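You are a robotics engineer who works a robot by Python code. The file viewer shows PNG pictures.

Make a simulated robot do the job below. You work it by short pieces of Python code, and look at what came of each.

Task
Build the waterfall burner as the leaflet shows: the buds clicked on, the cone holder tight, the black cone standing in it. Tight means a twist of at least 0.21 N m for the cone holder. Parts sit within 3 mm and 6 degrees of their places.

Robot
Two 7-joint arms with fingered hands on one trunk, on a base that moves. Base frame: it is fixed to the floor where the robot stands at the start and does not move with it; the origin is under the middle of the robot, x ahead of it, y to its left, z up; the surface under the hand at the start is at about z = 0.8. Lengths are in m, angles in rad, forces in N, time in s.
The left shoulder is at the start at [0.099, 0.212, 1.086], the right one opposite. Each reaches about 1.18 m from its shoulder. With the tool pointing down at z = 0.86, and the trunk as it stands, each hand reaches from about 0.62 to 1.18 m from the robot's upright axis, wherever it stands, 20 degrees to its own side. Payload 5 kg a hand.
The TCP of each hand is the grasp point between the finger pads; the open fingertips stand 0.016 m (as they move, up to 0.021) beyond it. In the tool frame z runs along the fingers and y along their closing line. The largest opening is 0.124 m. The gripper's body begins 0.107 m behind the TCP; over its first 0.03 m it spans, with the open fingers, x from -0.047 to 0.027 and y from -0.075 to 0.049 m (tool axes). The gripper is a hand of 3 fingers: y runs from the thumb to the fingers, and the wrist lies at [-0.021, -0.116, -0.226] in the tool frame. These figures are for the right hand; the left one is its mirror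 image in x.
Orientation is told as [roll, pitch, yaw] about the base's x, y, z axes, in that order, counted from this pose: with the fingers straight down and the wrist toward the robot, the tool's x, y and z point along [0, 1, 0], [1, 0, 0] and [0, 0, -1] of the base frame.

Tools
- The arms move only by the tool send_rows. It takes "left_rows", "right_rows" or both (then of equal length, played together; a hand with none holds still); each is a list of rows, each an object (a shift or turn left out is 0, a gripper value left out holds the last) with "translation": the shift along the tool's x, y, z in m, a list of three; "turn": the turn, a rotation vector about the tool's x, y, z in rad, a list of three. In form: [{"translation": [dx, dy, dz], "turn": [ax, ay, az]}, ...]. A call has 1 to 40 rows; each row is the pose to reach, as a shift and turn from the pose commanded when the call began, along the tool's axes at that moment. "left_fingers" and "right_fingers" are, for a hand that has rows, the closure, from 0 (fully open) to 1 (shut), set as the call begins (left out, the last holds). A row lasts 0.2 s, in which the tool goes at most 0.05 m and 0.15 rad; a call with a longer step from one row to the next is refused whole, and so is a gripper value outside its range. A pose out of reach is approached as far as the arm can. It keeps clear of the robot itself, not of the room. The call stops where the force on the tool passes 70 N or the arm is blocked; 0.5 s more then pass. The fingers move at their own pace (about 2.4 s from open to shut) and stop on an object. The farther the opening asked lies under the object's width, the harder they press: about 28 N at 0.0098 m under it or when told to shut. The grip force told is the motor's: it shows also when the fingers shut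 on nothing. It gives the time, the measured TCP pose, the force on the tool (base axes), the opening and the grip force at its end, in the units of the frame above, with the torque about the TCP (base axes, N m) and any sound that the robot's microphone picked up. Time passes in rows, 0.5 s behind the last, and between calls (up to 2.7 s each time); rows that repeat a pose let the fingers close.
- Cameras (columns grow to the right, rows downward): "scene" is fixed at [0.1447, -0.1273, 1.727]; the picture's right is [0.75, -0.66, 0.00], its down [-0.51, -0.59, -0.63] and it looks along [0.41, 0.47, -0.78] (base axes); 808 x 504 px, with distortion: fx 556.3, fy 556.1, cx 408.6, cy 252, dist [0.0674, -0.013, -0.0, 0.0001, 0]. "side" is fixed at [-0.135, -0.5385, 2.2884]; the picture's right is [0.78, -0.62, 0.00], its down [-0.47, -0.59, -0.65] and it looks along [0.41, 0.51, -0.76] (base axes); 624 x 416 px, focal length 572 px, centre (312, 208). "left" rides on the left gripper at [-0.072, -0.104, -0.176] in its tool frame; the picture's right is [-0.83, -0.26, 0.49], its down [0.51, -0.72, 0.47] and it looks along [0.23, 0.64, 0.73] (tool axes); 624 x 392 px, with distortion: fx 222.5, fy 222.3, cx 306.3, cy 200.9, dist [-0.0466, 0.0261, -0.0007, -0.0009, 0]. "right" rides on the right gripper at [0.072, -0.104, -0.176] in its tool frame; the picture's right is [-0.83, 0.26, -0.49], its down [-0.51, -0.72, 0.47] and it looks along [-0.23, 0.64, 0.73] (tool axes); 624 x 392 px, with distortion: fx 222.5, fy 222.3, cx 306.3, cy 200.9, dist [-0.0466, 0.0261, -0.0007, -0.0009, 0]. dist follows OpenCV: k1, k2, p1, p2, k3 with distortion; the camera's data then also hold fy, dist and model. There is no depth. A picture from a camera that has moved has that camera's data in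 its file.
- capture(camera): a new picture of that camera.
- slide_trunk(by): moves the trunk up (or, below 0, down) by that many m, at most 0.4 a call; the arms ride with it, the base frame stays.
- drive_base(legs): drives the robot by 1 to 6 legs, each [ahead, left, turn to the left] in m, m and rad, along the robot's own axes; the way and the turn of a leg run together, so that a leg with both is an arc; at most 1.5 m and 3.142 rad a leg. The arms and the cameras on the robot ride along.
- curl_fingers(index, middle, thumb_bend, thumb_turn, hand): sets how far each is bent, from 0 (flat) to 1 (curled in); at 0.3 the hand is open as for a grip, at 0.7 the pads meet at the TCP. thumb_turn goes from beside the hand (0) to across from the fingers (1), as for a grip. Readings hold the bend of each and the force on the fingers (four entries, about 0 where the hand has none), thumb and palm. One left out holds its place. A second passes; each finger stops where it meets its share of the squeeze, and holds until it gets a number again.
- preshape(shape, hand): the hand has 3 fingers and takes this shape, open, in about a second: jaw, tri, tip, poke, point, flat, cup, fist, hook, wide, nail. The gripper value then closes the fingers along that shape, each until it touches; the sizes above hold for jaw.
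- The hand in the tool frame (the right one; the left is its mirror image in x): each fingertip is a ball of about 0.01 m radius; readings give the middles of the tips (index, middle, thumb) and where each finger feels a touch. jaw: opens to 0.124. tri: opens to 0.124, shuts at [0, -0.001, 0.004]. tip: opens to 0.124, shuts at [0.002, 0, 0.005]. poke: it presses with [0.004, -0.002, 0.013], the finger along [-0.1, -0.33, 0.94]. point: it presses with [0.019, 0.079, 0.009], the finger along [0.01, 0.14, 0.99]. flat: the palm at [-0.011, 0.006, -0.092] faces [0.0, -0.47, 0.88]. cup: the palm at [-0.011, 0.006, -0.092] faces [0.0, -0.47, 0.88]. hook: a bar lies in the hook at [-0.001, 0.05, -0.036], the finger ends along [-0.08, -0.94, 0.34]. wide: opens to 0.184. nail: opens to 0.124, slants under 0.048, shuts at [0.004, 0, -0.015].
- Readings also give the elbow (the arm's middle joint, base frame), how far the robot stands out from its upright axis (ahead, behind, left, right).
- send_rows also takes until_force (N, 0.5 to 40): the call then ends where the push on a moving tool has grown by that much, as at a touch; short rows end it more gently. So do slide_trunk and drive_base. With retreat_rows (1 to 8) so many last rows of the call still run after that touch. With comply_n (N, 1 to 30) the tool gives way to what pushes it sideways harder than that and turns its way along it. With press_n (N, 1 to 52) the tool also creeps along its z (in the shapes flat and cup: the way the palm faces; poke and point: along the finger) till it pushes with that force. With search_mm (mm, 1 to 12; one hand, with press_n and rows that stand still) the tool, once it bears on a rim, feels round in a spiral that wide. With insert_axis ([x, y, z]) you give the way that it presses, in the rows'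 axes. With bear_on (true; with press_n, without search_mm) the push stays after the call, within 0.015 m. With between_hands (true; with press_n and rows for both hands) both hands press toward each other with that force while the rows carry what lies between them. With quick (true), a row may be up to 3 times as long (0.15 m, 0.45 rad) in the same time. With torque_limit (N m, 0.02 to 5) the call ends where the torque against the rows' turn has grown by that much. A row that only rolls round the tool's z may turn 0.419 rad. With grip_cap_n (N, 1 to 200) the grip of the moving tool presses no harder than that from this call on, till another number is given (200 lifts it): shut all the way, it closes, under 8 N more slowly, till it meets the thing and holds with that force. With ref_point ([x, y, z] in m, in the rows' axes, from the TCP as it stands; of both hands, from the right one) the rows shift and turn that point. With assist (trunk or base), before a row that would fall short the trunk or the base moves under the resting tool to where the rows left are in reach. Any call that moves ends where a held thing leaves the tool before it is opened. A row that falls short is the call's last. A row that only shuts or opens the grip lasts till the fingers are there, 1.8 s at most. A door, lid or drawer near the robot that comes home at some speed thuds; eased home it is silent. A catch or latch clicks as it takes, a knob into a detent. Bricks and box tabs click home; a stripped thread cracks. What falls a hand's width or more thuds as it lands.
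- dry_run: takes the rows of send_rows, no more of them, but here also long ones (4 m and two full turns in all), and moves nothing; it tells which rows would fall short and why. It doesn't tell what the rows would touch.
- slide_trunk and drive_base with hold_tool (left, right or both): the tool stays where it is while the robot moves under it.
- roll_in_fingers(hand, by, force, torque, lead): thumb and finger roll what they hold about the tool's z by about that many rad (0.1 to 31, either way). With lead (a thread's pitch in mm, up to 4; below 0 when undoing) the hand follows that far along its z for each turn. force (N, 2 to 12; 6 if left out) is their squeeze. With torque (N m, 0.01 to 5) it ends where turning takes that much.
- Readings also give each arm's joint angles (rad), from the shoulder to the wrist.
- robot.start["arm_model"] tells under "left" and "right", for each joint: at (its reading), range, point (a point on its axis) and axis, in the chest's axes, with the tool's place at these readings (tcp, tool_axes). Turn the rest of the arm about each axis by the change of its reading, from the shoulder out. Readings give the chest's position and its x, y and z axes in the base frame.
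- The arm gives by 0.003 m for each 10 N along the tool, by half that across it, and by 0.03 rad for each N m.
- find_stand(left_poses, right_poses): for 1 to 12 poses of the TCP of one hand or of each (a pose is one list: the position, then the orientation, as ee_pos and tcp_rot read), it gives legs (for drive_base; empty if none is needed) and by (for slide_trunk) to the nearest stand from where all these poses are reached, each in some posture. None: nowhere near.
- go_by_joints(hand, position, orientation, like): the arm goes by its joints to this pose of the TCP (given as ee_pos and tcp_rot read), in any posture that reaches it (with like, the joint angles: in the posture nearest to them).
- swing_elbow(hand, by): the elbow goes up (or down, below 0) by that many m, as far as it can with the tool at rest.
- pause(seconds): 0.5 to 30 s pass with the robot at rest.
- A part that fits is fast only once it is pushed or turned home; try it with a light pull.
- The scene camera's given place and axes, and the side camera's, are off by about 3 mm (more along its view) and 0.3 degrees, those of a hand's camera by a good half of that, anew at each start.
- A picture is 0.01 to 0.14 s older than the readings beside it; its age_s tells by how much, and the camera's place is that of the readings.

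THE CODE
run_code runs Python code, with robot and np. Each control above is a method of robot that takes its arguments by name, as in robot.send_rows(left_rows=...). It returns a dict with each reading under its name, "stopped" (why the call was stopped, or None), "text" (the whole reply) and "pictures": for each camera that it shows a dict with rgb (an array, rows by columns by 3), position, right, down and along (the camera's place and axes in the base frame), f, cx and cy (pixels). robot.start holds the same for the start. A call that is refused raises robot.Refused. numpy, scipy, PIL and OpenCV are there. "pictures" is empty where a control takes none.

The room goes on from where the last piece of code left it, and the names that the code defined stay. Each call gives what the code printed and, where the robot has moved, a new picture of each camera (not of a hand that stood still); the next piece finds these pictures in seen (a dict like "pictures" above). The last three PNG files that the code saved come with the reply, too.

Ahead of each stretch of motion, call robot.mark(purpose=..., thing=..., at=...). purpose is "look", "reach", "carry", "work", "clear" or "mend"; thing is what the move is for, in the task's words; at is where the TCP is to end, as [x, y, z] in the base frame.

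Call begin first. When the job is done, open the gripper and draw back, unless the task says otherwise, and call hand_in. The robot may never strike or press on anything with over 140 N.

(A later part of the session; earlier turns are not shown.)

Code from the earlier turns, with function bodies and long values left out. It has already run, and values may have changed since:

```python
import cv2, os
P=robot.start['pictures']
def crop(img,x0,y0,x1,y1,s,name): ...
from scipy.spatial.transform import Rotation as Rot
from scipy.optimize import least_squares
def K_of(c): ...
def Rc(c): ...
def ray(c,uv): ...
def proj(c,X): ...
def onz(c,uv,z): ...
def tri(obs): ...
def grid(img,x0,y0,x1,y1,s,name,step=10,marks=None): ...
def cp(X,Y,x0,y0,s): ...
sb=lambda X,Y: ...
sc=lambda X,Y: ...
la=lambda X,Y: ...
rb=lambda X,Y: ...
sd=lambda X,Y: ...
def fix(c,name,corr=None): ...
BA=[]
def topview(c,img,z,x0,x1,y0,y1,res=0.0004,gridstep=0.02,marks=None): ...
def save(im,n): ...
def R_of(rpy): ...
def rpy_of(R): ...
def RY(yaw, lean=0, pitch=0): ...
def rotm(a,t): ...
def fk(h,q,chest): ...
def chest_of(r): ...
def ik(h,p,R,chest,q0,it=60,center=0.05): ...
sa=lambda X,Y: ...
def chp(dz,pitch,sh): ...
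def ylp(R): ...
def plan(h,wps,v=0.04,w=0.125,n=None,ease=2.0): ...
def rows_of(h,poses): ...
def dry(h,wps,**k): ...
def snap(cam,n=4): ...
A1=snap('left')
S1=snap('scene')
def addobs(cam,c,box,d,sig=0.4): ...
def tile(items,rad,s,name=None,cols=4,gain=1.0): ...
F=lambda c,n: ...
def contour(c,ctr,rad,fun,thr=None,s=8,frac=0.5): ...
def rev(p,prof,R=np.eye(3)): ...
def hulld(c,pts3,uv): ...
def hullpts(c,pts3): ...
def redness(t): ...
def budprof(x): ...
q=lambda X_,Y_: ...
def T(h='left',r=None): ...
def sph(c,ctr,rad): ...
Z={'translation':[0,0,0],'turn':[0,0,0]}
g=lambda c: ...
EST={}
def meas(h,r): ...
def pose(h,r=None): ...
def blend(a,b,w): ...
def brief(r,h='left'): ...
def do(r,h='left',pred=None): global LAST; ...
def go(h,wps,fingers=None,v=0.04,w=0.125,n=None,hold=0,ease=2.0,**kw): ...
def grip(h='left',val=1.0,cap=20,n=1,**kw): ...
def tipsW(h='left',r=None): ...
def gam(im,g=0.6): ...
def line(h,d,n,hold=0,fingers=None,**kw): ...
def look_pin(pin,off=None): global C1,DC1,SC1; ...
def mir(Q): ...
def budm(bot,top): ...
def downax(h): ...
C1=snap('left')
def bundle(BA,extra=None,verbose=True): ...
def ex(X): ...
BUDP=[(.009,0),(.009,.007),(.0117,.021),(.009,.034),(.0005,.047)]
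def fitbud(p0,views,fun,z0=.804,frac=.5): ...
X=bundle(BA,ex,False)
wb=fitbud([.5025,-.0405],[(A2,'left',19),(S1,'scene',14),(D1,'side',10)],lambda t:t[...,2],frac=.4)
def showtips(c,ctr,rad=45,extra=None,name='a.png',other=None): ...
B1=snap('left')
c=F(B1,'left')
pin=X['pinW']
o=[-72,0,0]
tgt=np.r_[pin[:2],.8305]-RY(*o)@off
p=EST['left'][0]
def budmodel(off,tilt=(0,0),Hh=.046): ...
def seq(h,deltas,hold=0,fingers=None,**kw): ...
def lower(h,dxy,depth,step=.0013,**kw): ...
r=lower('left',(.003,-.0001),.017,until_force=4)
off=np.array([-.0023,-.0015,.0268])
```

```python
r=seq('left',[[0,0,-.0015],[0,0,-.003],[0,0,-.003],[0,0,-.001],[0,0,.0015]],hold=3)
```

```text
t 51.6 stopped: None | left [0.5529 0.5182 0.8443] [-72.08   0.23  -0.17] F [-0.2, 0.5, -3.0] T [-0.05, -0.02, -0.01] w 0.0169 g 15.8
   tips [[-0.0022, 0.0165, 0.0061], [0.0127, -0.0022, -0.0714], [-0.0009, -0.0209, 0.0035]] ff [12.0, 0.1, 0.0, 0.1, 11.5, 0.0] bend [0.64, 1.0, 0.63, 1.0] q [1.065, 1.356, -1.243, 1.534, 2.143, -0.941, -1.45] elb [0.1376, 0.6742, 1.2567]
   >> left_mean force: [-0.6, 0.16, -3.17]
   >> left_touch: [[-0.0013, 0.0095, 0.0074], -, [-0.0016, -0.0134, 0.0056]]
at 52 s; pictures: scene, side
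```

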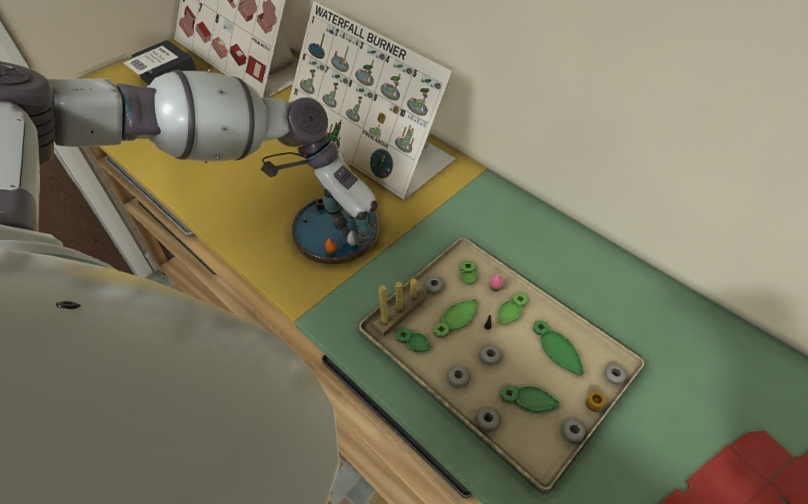

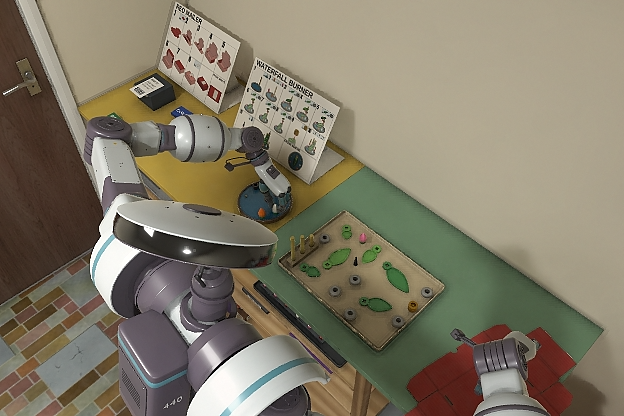

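```python
robot.mark(purpose='clear',thing='white bud',at=[0.553,0.51,0.90])
r=grip(val=0.68,cap=None,n=1)
robot.mark(purpose='reach',thing='pink bud',at=[0.7027,0.2495,0.83])
p=EST['left'][0]
r=go('left',[(p+[0,0,.04],[-72]),([.60,.42,.925],[-55]),([.69,.27,.90],[-31]),([.7027,.2495,.872],[-28])],v=0.04)
A3=snap('left'); S3=snap('scene',8)
def shift(c0,c1,x0,y0,x1,y1):
    g=lambda c:cv2.cvtColor(c['rgb'],cv2.COLOR_RGB2GRAY).astype(np.float32)[y0:y1,x0:x1]
    a,b=g(c0),g(c1); hp=lambda a:(a-cv2.GaussianBlur(a,(0,0),3))/(cv2.GaussianBlur(a,(0,0),6)+10)
    try:
        cc,w=cv2.findTransformECC(hp(a),hp(b),np.eye(2,3,dtype=np.float32),cv2.MOTION_TRANSLATION,(3,100,1e-6),None,1); return w[:,2].round(2),round(cc,2)
    except Exception as e: return None
print('tray',shift(S1,S3,470,400,510,440),shift(S1,S3,555,385,615,445),shift(S1,S3,365,320,410,350),'dish',shift(P['scene'],S3,295,195,330,230),'ref',shift(S1,S3,100,90,230,140))
pk=fitbud([.7027,.2495],[(A3,'left',20),(P['right'],'right',14),(A1,'left',16),(S1,'scene',12)],lambda t:t[...,0]-t[...,1],frac=.35)
pk=fitbud([.7027,.2495],[(A3,'left',20)],lambda t:t[...,0]-t[...,1],frac=.35)
```

```text
t 53.1 stopped: None | left [0.5526 0.5161 0.8458] [-72.08   0.23  -0.06] F [0.4, 0.5, 0.7] T [0.04, -0.02, -0.01] w 0.0371 g 0.1
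   tips [[-0.0011, 0.0297, 0.0057], [0.0134, -0.0037, -0.0584], [0.0006, -0.0318, 0.0039]] ff [0.1, 0.1, 0.0, 0.1, 0.0, 0.1] bend [0.56, 0.93, 0.57, 1.0] q [1.066, 1.358, -1.243, 1.534, 2.142, -0.941, -1.449] elb [0.1376, 0.6742, 1.2567]
   >> left_mean force: [0.07, 0.17, -0.7]
t 56.0 stopped: None | left [0.7043 0.2495 0.872 ] [-28.19   0.11   0.11] F [0.9, -0.3, -0.3] T [0.05, 0.04, 0.0] w 0.0377 g 0.1
   tips [[-0.0011, 0.0297, 0.0057], [0.0127, -0.0041, -0.0563], [0.0006, -0.0318, 0.0039]] ff [0.0, 0.0, 0.1, 0.0, 0.1, 0.0] bend [0.56, 0.93, 0.57, 1.0] q [1.222, 1.0, -1.292, 1.77, 0.981, -0.784, 0.377] elb [0.2763, 0.5963, 1.1854]
tray (array([-0.03, -0.04], dtype=float32), 0.99) (array([ 0.05, -0.02], dtype=float32), 0.99) (array([-0.26, -0.18], dtype=float32), 0.83) dish (array([-3.3 ,  3.36], dtype=float32), 0.29) ref (array([ 0.07, -0.13], dtype=float32), 0.42)
[ 0.703   0.2488 -0.0005] 0.8286111116618328
[ 0.7031  0.2475 -0.0006] 0.6201484956286932
at 56 s; pictures: scene, left, side, a.png
```

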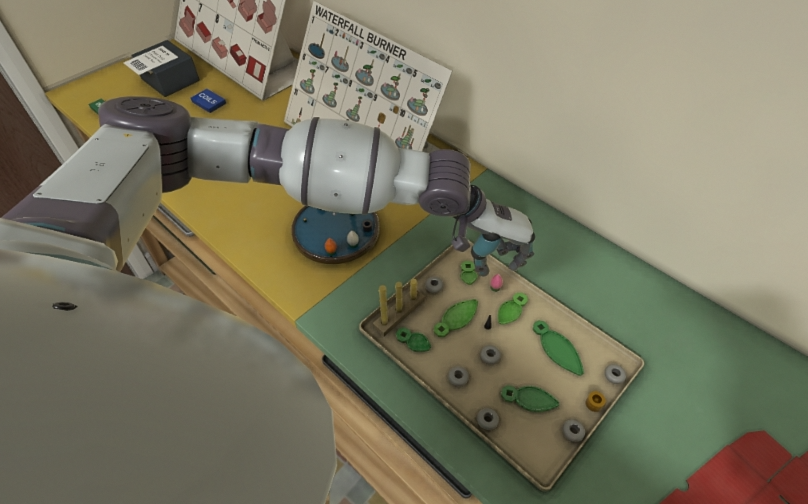

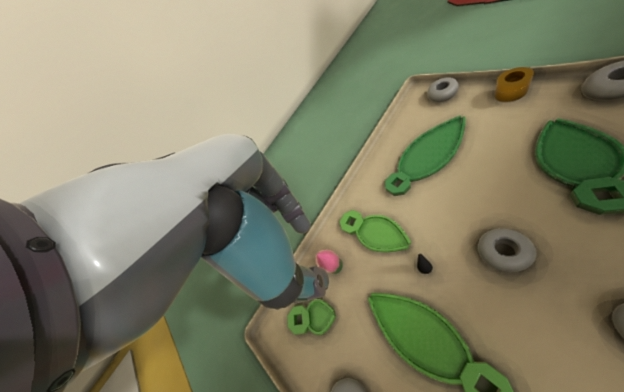

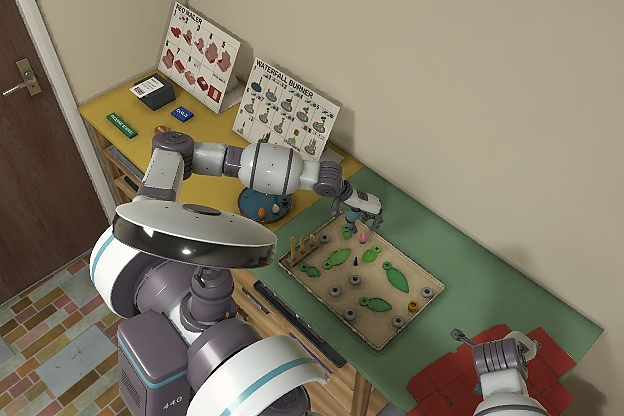

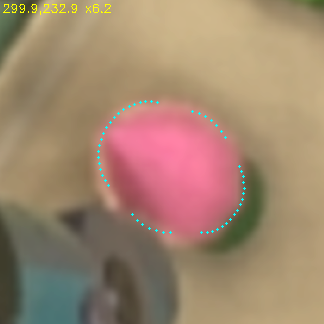

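```python
crop(A3['rgb'],270,160,450,350,6,'a.png')
crop(A3['rgb'],380,50,624,290,5,'b.png')
crop(A3['rgb'],350,270,530,392,7,'c.png')
```

```text
at 56 s; pictures: a.png, b.png, c.png
```

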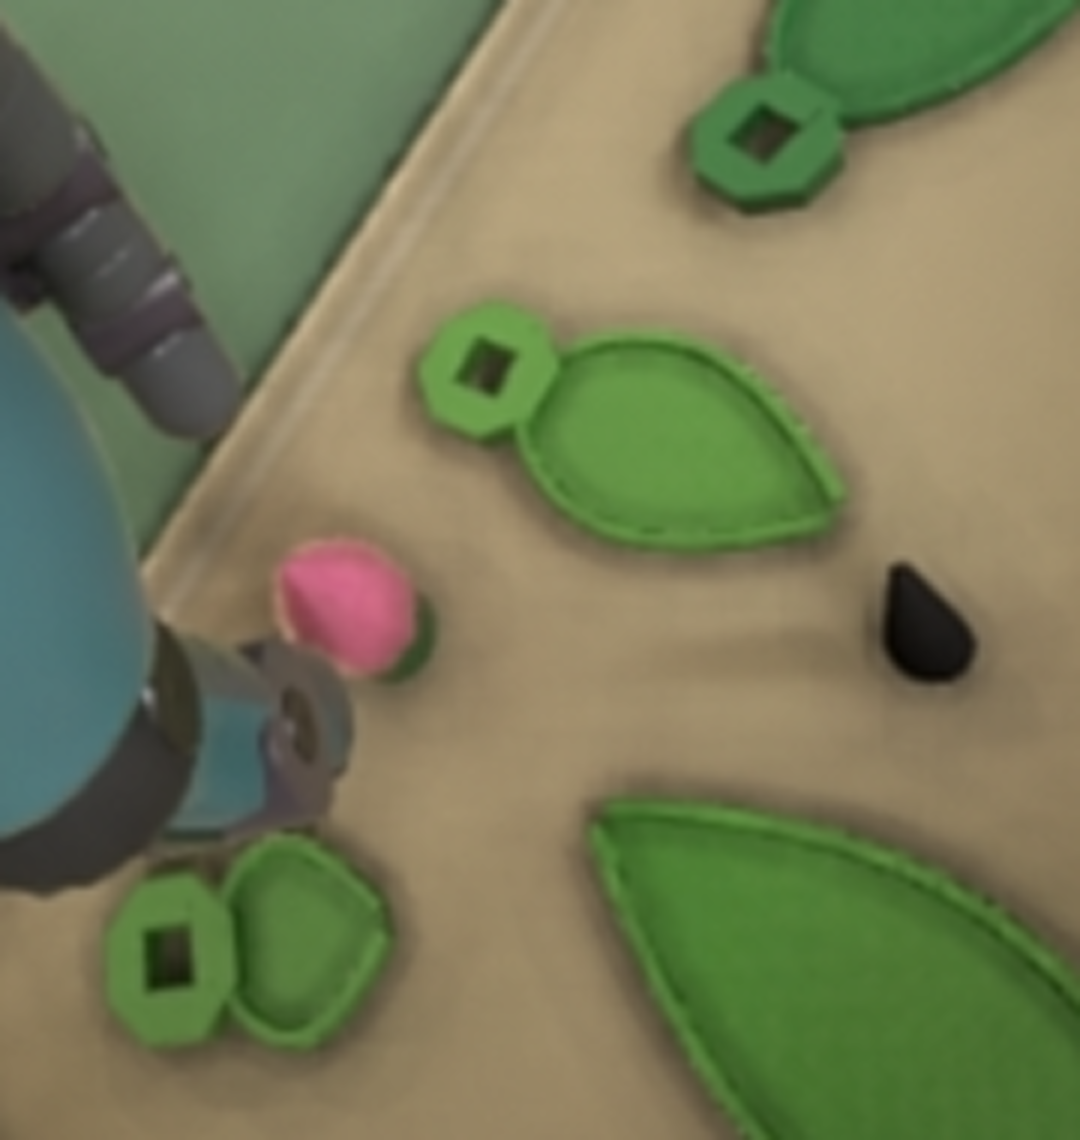

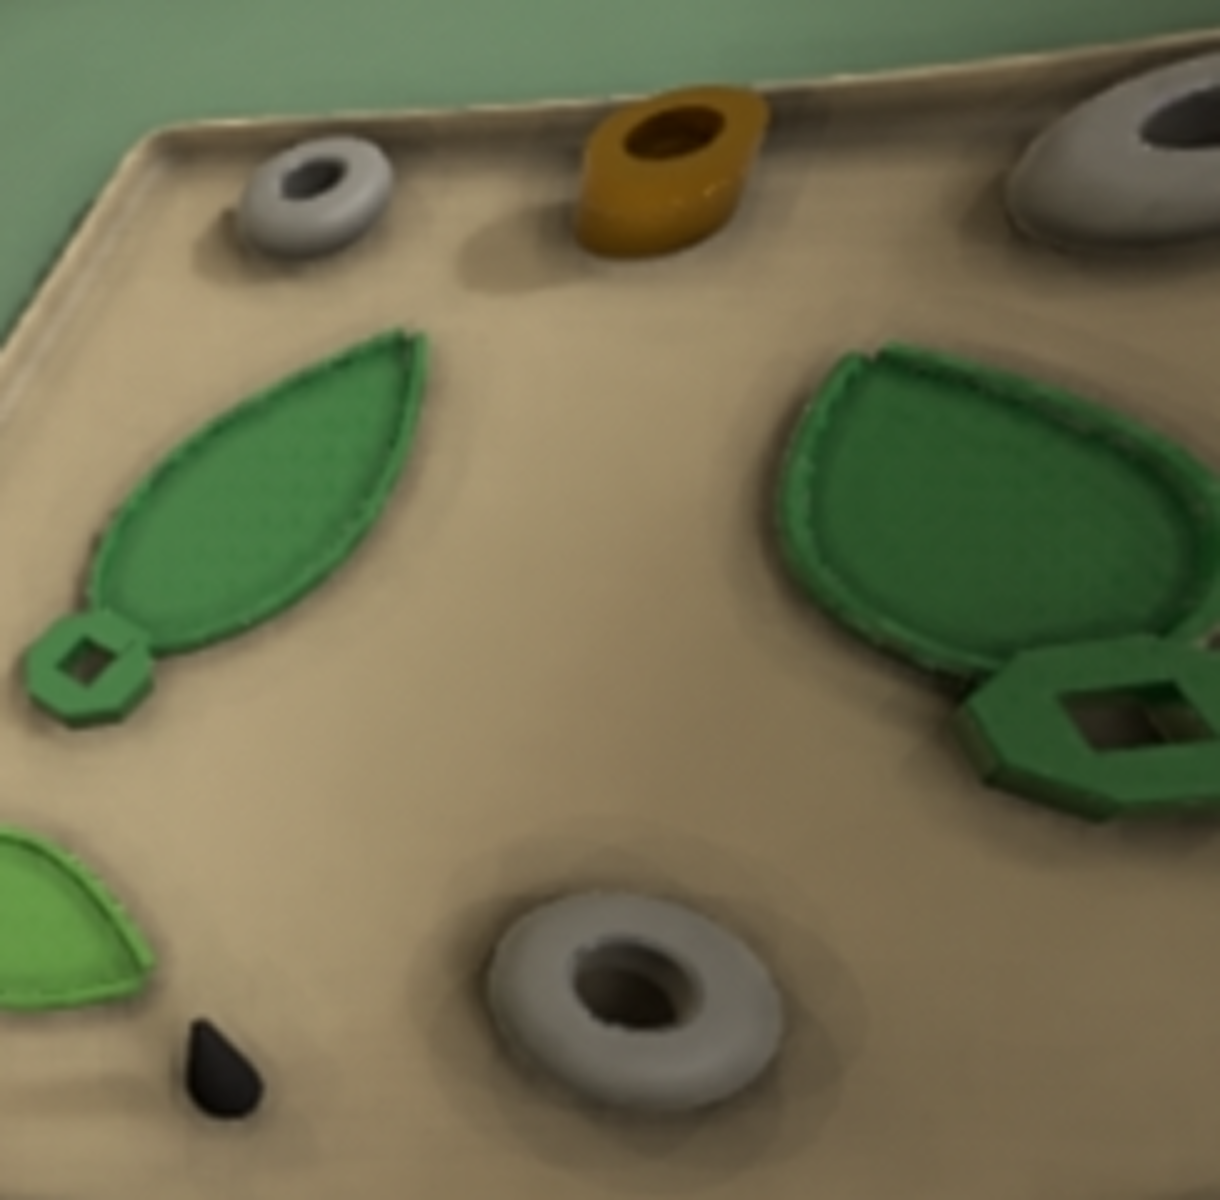

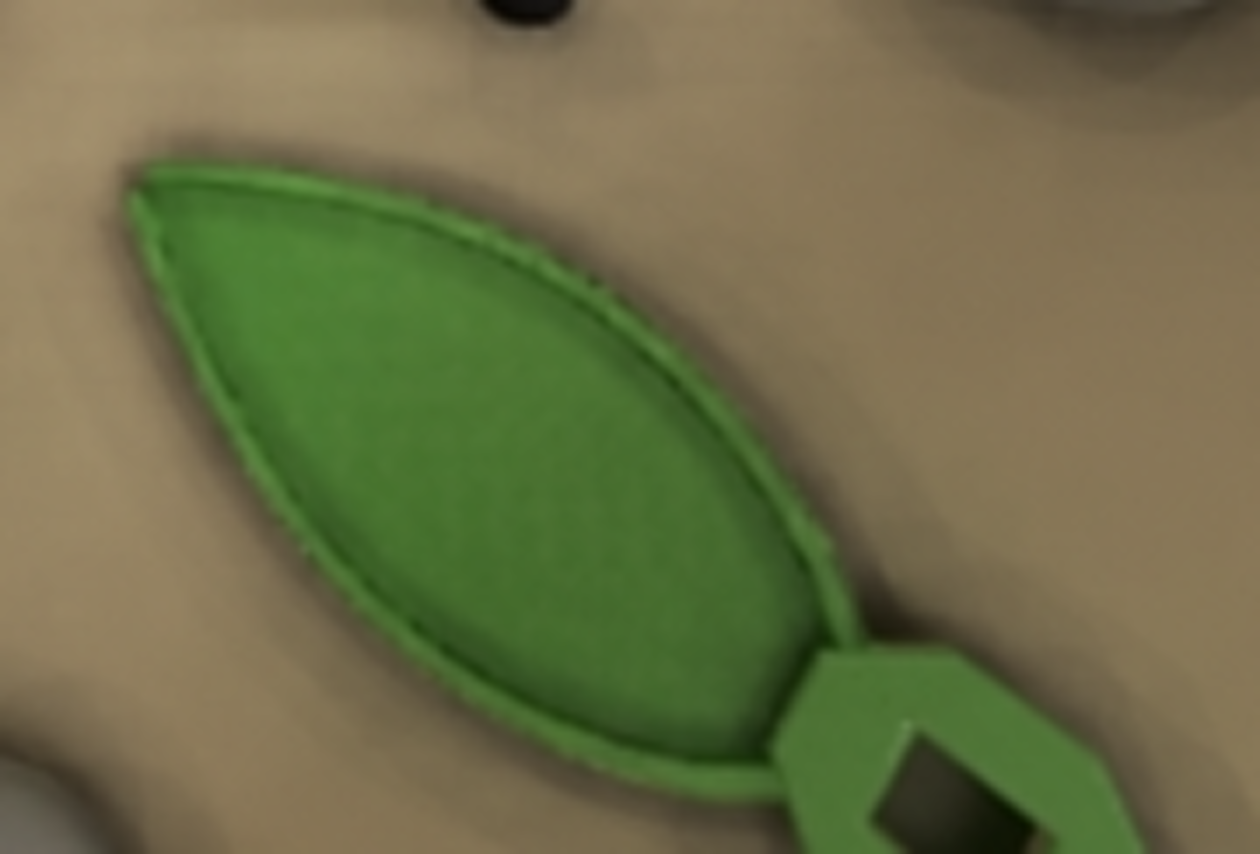

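```python
addobs('left',A3,(270,160,6),dict(L1=(766,133),L4=(487,366),L6=(169,958),conetip=(900,566)),0.25)
addobs('left',A3,(380,50,5),dict(P6=(311,178),holder=(675,132),P2=(638,985),L3=(1138,717)),0.4)
X=bundle(BA,ex,True)
c=F(A3,'left')
pk=fitbud([.7027,.2495],[(A3,'left',20),(P['right'],'right',14),(A1,'left',16),(S1,'scene',12)],lambda t:t[...,0]-t[...,1],frac=.35,z0=.803)
pk2=fitbud([.7027,.2495],[(A3,'left',20)],lambda t:t[...,0]-t[...,1],frac=.35,z0=.803)
```

```text
{'scene': array([-0.0014,  0.0015,  0.0033,  0.0042,  0.0001,  0.0054]), 'side': array([ 0.0002, -0.0002,  0.0011, -0.0025, -0.0013,  0.0007]), 'left': array([0.0007, 0.0014, 0.0018, 0.003 , 0.0008, 0.0003]), 'right': array([ 0.0024,  0.0001, -0.0038,  0.0022, -0.0022, -0.0001])} rms 0.49640888904280983
[[ 0.     -0.0001  0.0002  0.0002  0.0007  0.0006]
 [ 0.0002  0.     -0.0001  0.0005 -0.0005 -0.    ]
 [-0.0001 -0.0001 -0.0003  0.0004 -0.      0.0007]
 [ 0.0002 -0.0001  0.0001 -0.0006 -0.0009 -0.0004]
 [-0.0001  0.0005 -0.      0.0008  0.0004 -0.0008]]
L1 [0.6957 0.127  0.8139] [[0.0, -0.0], [0.3, -0.1], [-0.2, -0.1], [0.1, -0.1], [0.0, 0.1], [-0.0, -0.2], [-0.0, 0.1]]
L2 [0.55   0.2458 0.8139] [[-0.3, 0.0], [0.2, -0.3], [0.0, -0.3], [-0.1, 0.2], [-0.1, 0.2]]
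L3 [0.5523 0.0751 0.814 ] [[0.1, -0.4], [0.3, 1.0], [-0.2, -0.2], [0.2, 0.0], [-0.1, 0.1]]
L4 [0.715  0.1953 0.814 ] [[-0.4, -0.2], [-0.3, 0.2], [0.2, 0.2], [0.3, 0.1], [-0.0, 0.1], [0.0, -0.1]]
L5 [0.4881 0.2831 0.814 ] [[-0.3, 0.1], [-0.6, -0.6], [0.0, 0.1], [0.3, 0.2]]
L6 [0.6941 0.3195 0.814 ] [[0.1, 0.2], [0.4, -0.0], [0.1, -0.0], [-0.1, 0.1], [-0.3, -0.1], [-0.1, 0.0]]
P1 [0.6102 0.3304 0.8204] [[0.0, -0.5], [0.2, 0.1], [-0.0, -0.3], [0.2, 0.1], [0.2, 0.3]]
P2 [0.5807 0.1481 0.8204] [[0.1, -0.2], [-0.1, 0.5], [-0.1, 0.6], [0.2, 0.1], [0.1, -0.4], [-0.1, -0.5], [0.0, 0.2]]
P3 [0.5067 0.1562 0.8203] [[-0.2, -0.1], [-0.1, -0.1], [0.1, -0.1]]
P4 [0.4903 0.0675 0.8203] [[0.1, 0.1], [0.3, -0.0], [0.1, -0.2]]
P5 [ 0.584  -0.0376  0.8204] [[0.1, 0.3], [0.3, -0.3], [0.0, 0.0], [0.3, 0.0]]
P6 [ 0.721  -0.0205  0.8204] [[0.2, -0.1], [0.1, -0.1], [0.1, 0.1]]
conetip [0.6248 0.1945 0.8445] [[0.4, 0.4], [-0.1, 0.0], [0.7, 0.3], [-0.6, -0.8], [0.4, 0.5]]
holder [ 0.651  -0.0304  0.8273] [[-0.1, 0.7], [-0.3, -0.3], [-0.3, -0.1], [-0.1, -0.2]]
orangetip [0.5482 0.2925 0.8553] [[0.8, 0.4], [-0.4, -0.2], [0.5, 0.2]]
pinO [0.5023 0.5305 0.8221] [[-0.0, -0.0], [-0.1, -0.1], [-0.0, -0.2], [0.1, 0.2]]
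pinP [0.5093 0.6373 0.8221] [[-0.0, -0.2], [0.1, 0.0], [0.0, 0.1]]
pinW [0.5491 0.5174 0.8221] [[0.1, -0.1], [0.1, 0.3], [0.1, -0.4], [0.1, 0.0]]
pinktip [0.7006 0.2484 0.8505] [[-0.2, 0.5], [-0.2, 0.1], [-0.0, 0.2], [-0.2, -0.5]]
reedL [0.4755 0.3234 0.9297] [[-0.2, 1.5], [-0.0, -0.1], [-0.1, 0.9], [-0.2, -0.1]]
reedM [0.5157 0.3278 0.902 ] [[-0.2, 0.2], [-0.1, -0.2], [-0.1, 0.1]]
reedS [0.555  0.3312 0.8736] [[0.2, -0.0], [0.1, 0.2], [-0.0, -0.4]]
sockL [0.5625 0.6527 0.8316] [[0.2, 0.2], [-0.1, 0.1], [-0.0, -0.1]]
sockM [0.6001 0.6369 0.8316] [[0.2, 0.2], [-0.1, 0.1], [-0.1, -0.1]]
sockR [0.5993 0.5331 0.8315] [[-0.1, -0.0], [0.1, -0.1], [-0.1, 0.3], [-0.2, -0.2]]
stemtip [0.5995 0.5879 0.9629] [[-0.0, -0.1], [0.1, 0.1], [0.1, -0.0]]
[ 0.7025  0.2486 -0.0004] 0.7104274201017122
[ 0.7027  0.2478 -0.0006] 0.624434587627752
at 56 s; pictures: a.png
```

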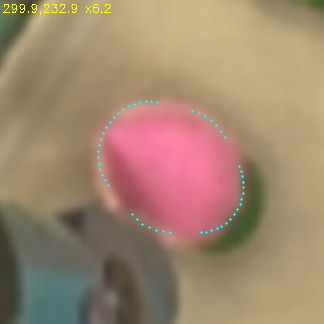

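```python
pk=np.array([.7020,.2482]); o=[-28,0,0]
tgt=np.r_[pk,.830]-RY(*o)@np.array([-.001,-.001,0])
r=go('left',[(tgt,o)],n=5,ease=1.5,hold=1)
B0=snap('left')
assert r['stopped'] is None and np.linalg.norm(r['left_force'])<3
r=grip(cap=16,n=3)
B1=snap('left'); rB1=r
tile([(F(c,'left'),np.r_[pk,.825],hullpts(F(c,'left'),rev(np.r_[pk,.804],BUDP))) for c in (B0,B1)],40,8,'a.png',gain=1.2);
```

```text
t 57.3 stopped: None | left [0.7039 0.2489 0.8305] [-28.19  -0.     0.11] F [0.9, -0.6, -0.5] T [0.01, 0.0, 0.01] w 0.0377 g 0.1
   tips [[-0.0011, 0.0297, 0.0057], [0.0127, -0.0041, -0.0563], [0.0006, -0.0318, 0.0039]] ff [0.0, 0.0, 0.0, 0.0, 0.0, 0.0] bend [0.56, 0.93, 0.57, 1.0] q [1.171, 0.972, -1.299, 1.719, 0.941, -0.73, 0.372] elb [0.2741, 0.5841, 1.1678]
t 59.2 stopped: None | left [0.704  0.2486 0.8306] [-27.5    0.06   0.06] F [0.0, 0.1, 1.9] T [0.03, 0.01, 0.03] w 0.016 g 16.3
   tips [[-0.0031, 0.0165, 0.0051], [0.0134, -0.0042, -0.0679], [0.0001, -0.023, 0.0038]] ff [15.0, 0.0, 0.0, 0.1, 14.4, 0.0] bend [0.65, 0.99, 0.63, 1.0] q [1.168, 0.97, -1.297, 1.721, 0.93, -0.735, 0.387] elb [0.2751, 0.5893, 1.1652]
   >> left_mean force: [0.2, 0.12, 0.6]
   >> left_touch: [[-0.0025, 0.0089, 0.0056], -, [-0.0002, -0.0157, 0.0062]]
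at 59 s; pictures: scene, left, side, a.png
```

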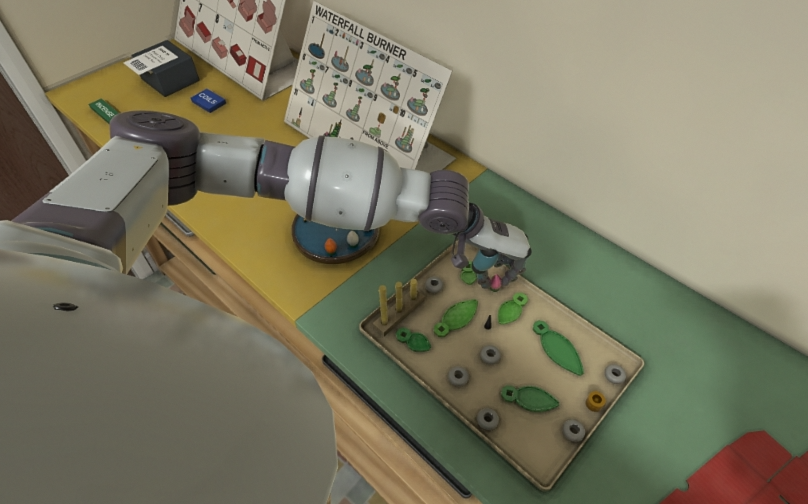

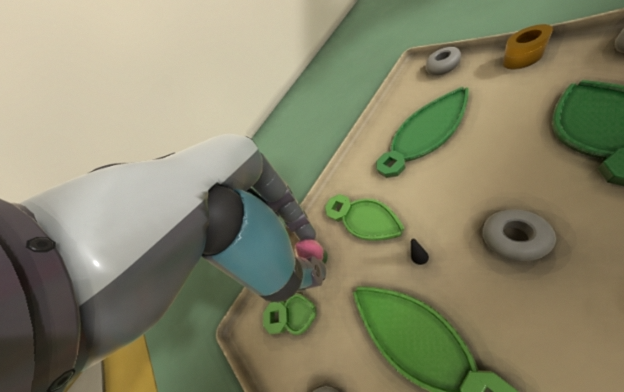

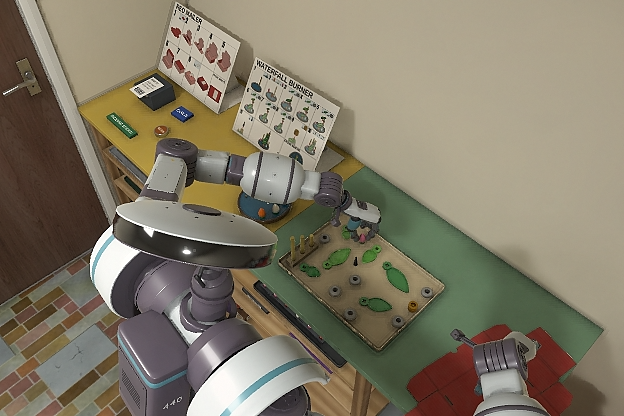

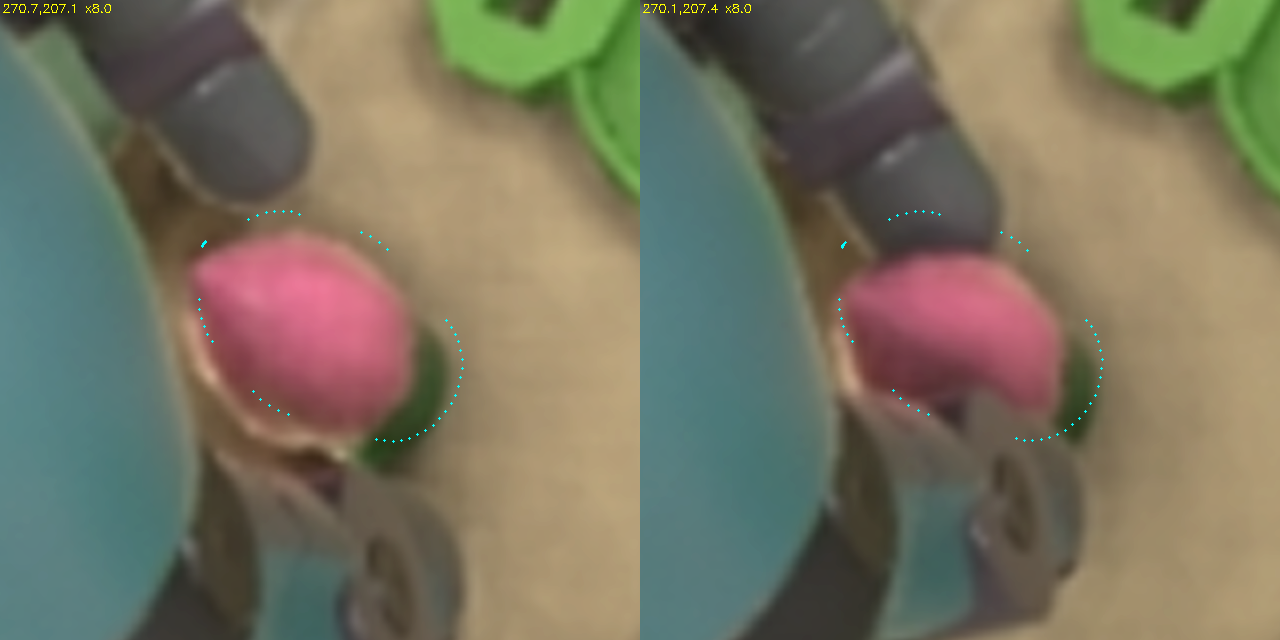

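```python
pin=X['pinP']; off=np.array([-.0005,-.0025,.0266]); o=[-28,0,0]
tgt=np.r_[pin[:2]+[.0005,.0004],.832]-RY(*o)@off
robot.mark(purpose='carry',thing='pink bud',at=(tgt-[0,0,.015]).round(4).tolist())
p=EST['left'][0]
r=go('left',[(p+[0,0,.035],o),([.63,.34,.94],o),([.515,.48,.945],o),([.503,.59,.92],o),([tgt[0]-.001,tgt[1]-.002,.885],o),(tgt,o)],v=0.04,hold=1)
look_pin(pin,off)
tile([(B1,(310,250)),(C1,(310,250))],40,8,'b.png',gain=1.3);
print(tgt, EST['left'][0]+EST['left'][1]@off-pin)
```

```text
t 63.2 stopped: None | left [0.5104 0.6369 0.8581] [-28.13  -0.     0.06] F [0.0, 0.8, 0.0] T [0.0, 0.0, -0.02] w 0.0167 g 16.0
   tips [[-0.0022, 0.0168, 0.0046], [0.0126, -0.0029, -0.071], [-0.0003, -0.0221, 0.0033]] ff [14.6, 0.0, 0.1, 0.0, 13.8, 0.0] bend [0.65, 1.0, 0.63, 1.0] q [1.115, 1.592, -1.461, 1.627, 2.178, -0.457, -0.944] elb [0.0534, 0.6894, 1.333]
   >> left_touch: [[-0.0023, 0.0101, 0.0059], -, [0.0002, -0.0148, 0.0061]]
[0.5122 0.637  0.8586] [-0.0004  0.0004  0.0097]
at 63 s; pictures: scene, left, side, a.png, b.png
```

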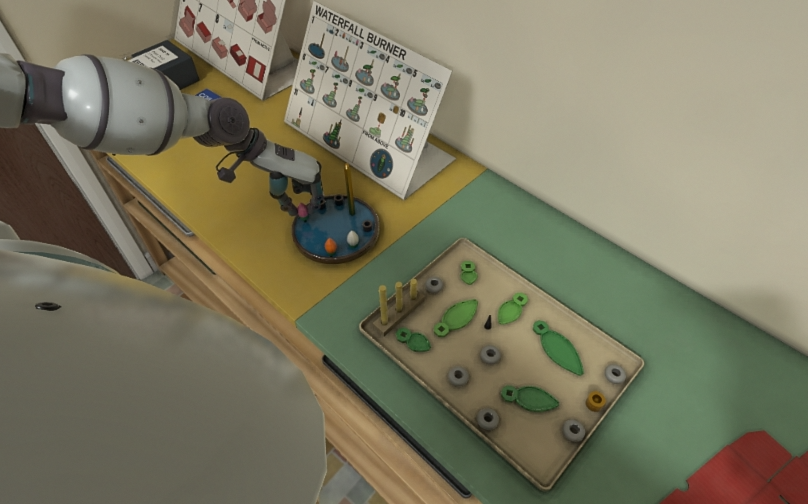

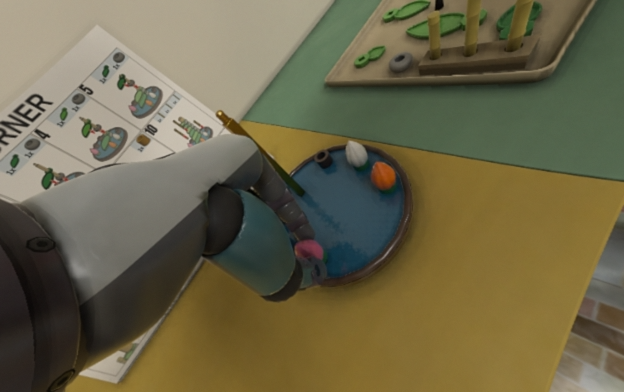

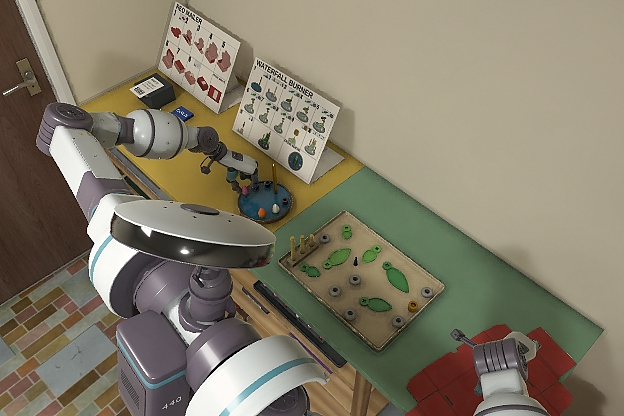

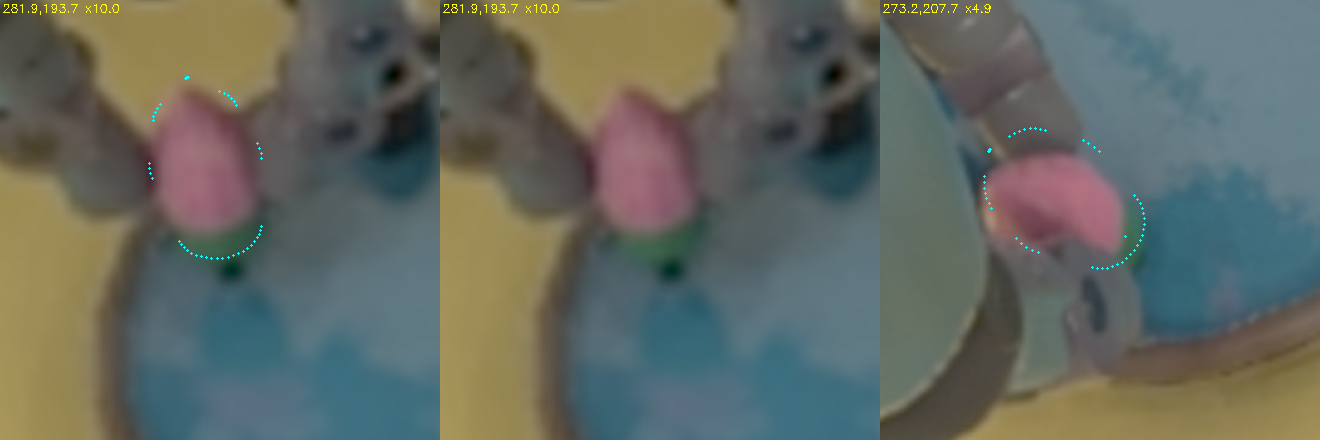

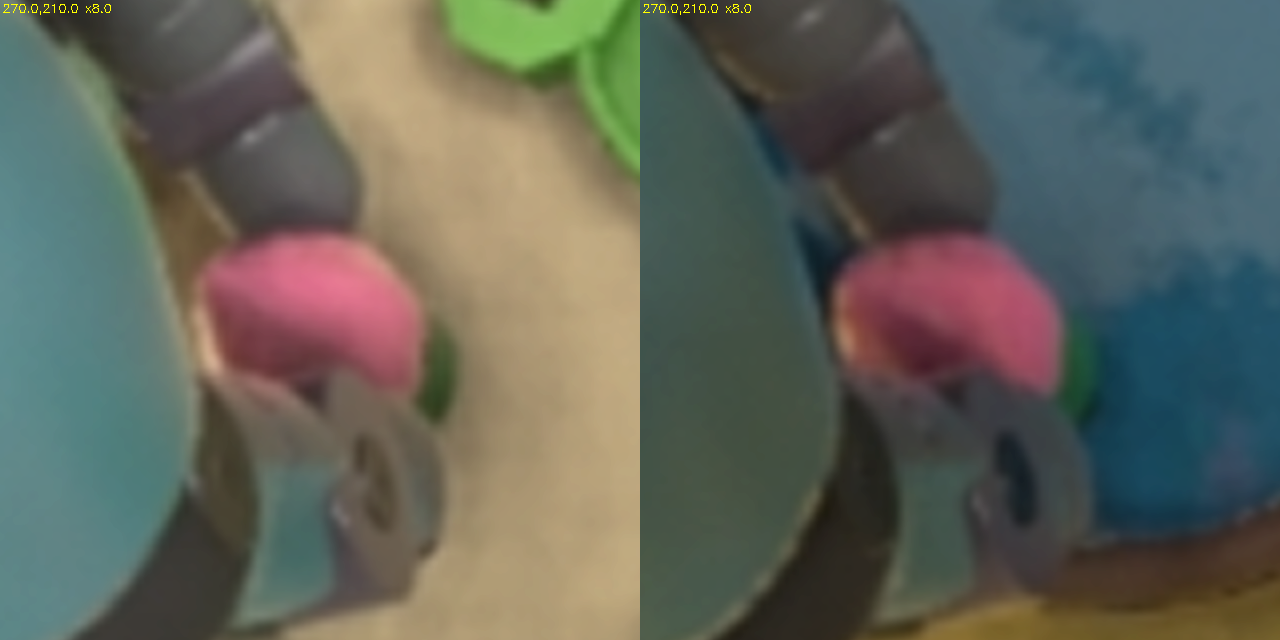

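```python
robot.mark(purpose='work',thing='pink bud',at=(tgt-[0,0,.015]).round(4).tolist())
r=lower('left',(.001,0),.019,step=.0015,until_force=6)
look_pin(pin,off)
```

```text
t 65.8 stopped: stopped in row 10 (left hand): the force on the tool changed by as much as was asked; the commanded pose now lies on the row's line, as far along as the tool got | left [0.5122 0.6387 0.8486] [-28.13  -0.     0.17] F [-0.9, -0.9, -0.5] T [-0.02, 0.01, 0.0] w 0.0166 g 16.2
   tips [[-0.0022, 0.0168, 0.0046], [0.0126, -0.0029, -0.071], [-0.0003, -0.0221, 0.0033]] ff [14.3, 0.0, 0.0, 0.0, 14.5, 0.0] bend [0.65, 1.0, 0.63, 1.0] q [1.105, 1.58, -1.463, 1.616, 2.189, -0.447, -0.958] elb [0.0576, 0.6906, 1.3292]
   >> left_touch: [[-0.0022, 0.0104, 0.0064], -, [-0.0001, -0.0154, 0.0053]]
   >> stopped in row 10 (left hand): the force on the tool changed by as much as was asked; the commanded pose now lies on the row's line, as far along as the tool got
down 0.0097
at 66 s; pictures: scene, left, side, a.png
```

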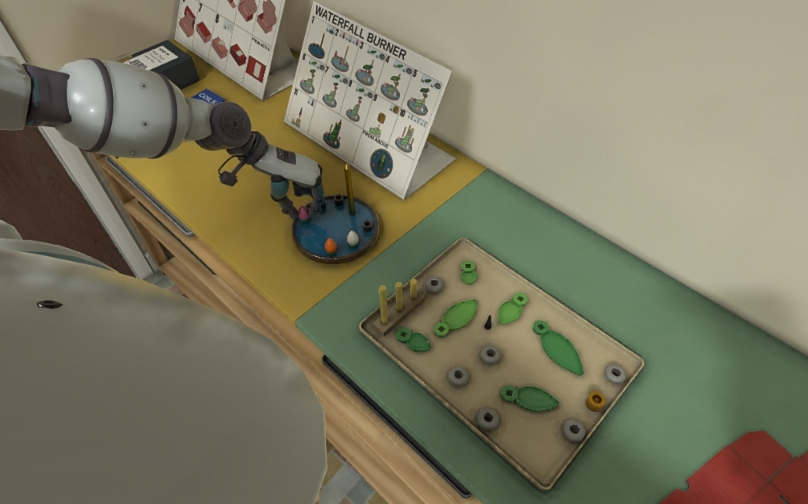

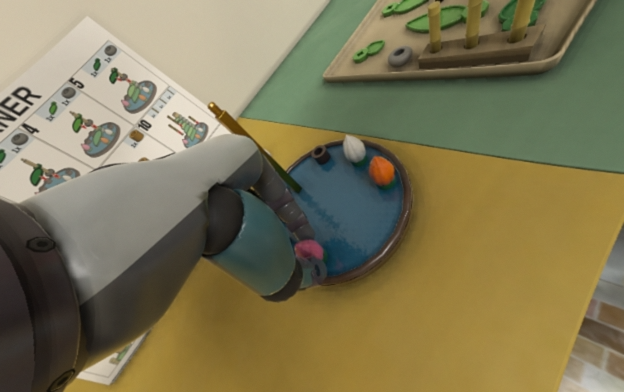

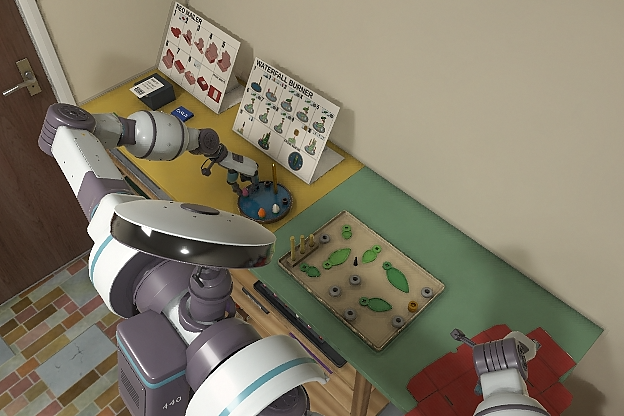

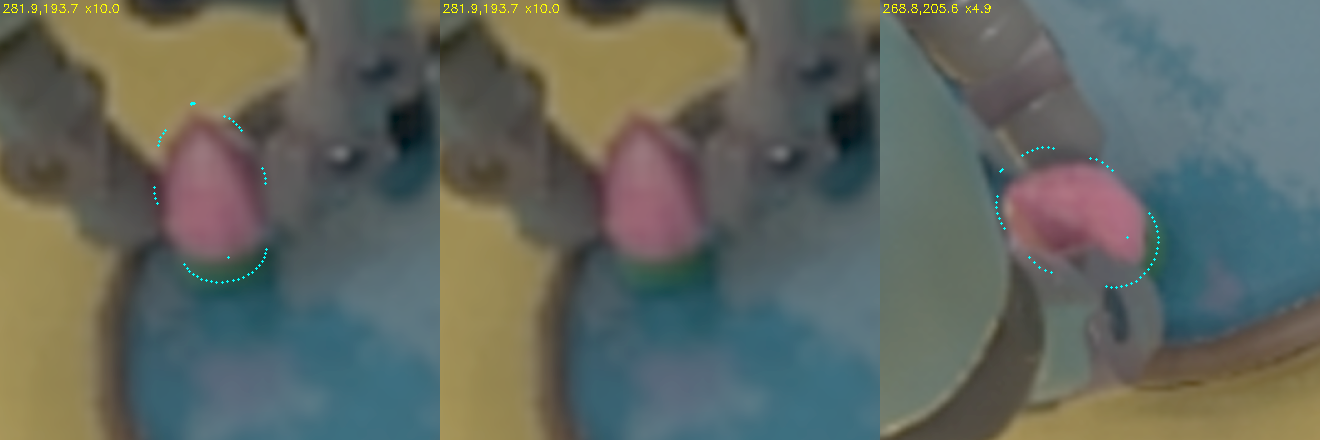

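```python
z0=EST['left'][0][2]
r=do(robot.send_rows(left_rows=[Z]*4,press_n=12,search_mm=3))
print('down',z0-EST['left'][0][2])
look_pin(pin,off)
```

```text
t 67.8 stopped: stopped in row 4 (left hand): it sank and bears again, or is held from two sides; the commanded pose is now the measured one | left [0.5121 0.6375 0.8431] [-28.02  -0.06   1.89] F [-2.2, -1.9, 4.3] T [0.05, 0.05, -0.02] w 0.0169 g 15.9
   tips [[-0.0022, 0.0168, 0.0046], [0.0126, -0.0029, -0.071], [-0.0007, -0.0226, 0.0029]] ff [15.2, 0.1, 0.0, 0.0, 16.8, 0.0] bend [0.65, 1.0, 0.62, 1.0] q [1.101, 1.566, -1.456, 1.609, 2.112, -0.463, -0.887] elb [0.0623, 0.6867, 1.3221]
   >> left_mean force: [-2.23, 0.71, 5.45]
   >> left_touch: [[-0.0017, 0.0095, 0.0052], -, [-0.0009, -0.0145, 0.0056]]
   >> the left tool went since the first touch: [-0.0001, -0.0001, -0.001]
   >> heard: snap
   >> stopped in row 4 (left hand): it sank and bears again, or is held from two sides; the commanded pose is now the measured one
down 0.00550000000000006
at 68 s; pictures: scene, left, side, a.png
```

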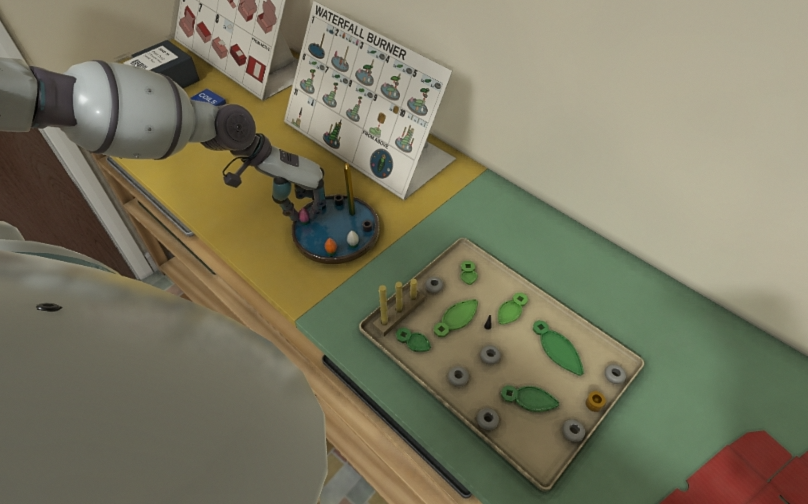

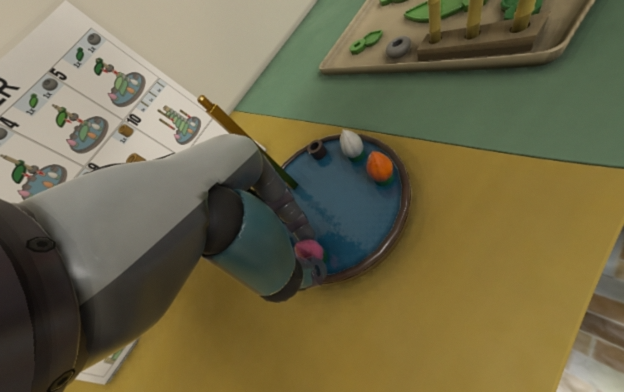

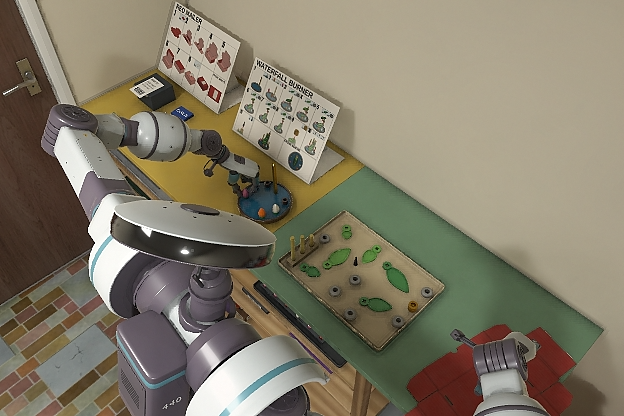

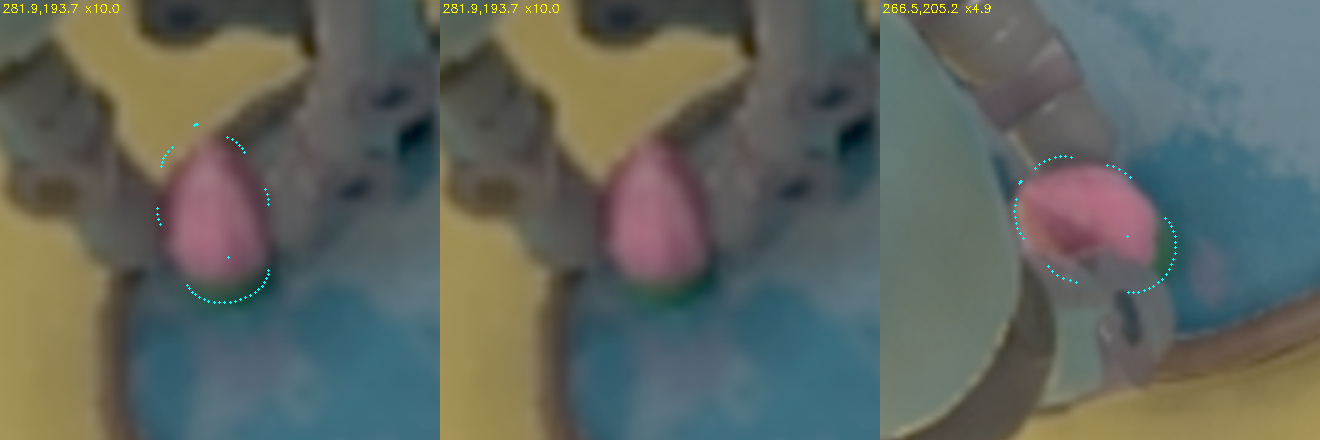

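```python
p=EST['left'][0]
r=go('left',[(p+[0,0,.0035],[-28,0,0.8])],n=3,ease=1,hold=3)
lf=np.array([[1096,462],[1028,582],[1155,607],[1176,545],[1012,507],[1037,457],[1163,472]],float)
re=np.array([X[k][:2] for k in ['stemtip','pinP','pinO','pinW','sockL','sockM','sockR']])
Aff,res,_,_=np.linalg.lstsq(np.c_[lf,np.ones(7)],re,rcond=None)
print(np.c_[lf,np.ones(7)]@Aff-re, 'down dir',np.degrees(np.arctan2(Aff[1,1],Aff[1,0])),'right dir',np.degrees(np.arctan2(Aff[0,1],Aff[0,0])),'centre',np.array([1096,530,1])@Aff)
def circ(Pts):
    s=least_squares(lambda x:np.hypot(*(Pts-x[:2]).T)-x[2],[.55,.58,.07]); return s.x,s.fun
print('pins',circ(re[1:4]),'socks',circ(re[4:]),'all',circ(re[1:]))
C2=snap('left',8)
crop(C2['rgb'],180,70,420,290,5,'a.png')
```

```text
t 69.2 stopped: None | left [0.5122 0.6382 0.8432] [-28.07   0.17   0.74] F [-2.4, -1.7, -3.9] T [0.02, 0.02, 0.0] w 0.0164 g 16.2
   tips [[-0.0022, 0.0168, 0.0046], [0.0126, -0.0029, -0.071], [-0.0007, -0.0226, 0.0029]] ff [13.3, 0.0, 0.0, 0.1, 13.5, 0.0] bend [0.64, 1.0, 0.63, 1.0] q [1.096, 1.571, -1.457, 1.607, 2.169, -0.452, -0.941] elb [0.0605, 0.6918, 1.3242]
   >> left_mean force: [-1.66, -2.3, -4.07]
   >> left_touch: [[-0.0022, 0.0099, 0.0074], -, [-0.0004, -0.0135, 0.0058]]
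[[ 0.0013  0.0001]
 [ 0.0005 -0.0011]
 [ 0.0002  0.0004]
 [-0.0007  0.0002]
 [-0.0006  0.0012]
 [-0.0006 -0.0004]
 [-0.     -0.0005]] down dir -175.11436730045364 right dir -84.2212714788887 centre [0.5524 0.5839]
pins (array([0.542 , 0.5816, 0.0646]), array([0., 0., 0.])) socks (array([0.5563, 0.5853, 0.0676]), array([0., 0., 0.])) all (array([0.5518, 0.5842, 0.0697]), array([-0.0017,  0.0033, -0.0028, -0.0004,  0.0017, -0.    ]))
at 69 s; pictures: scene, side, a.png
```

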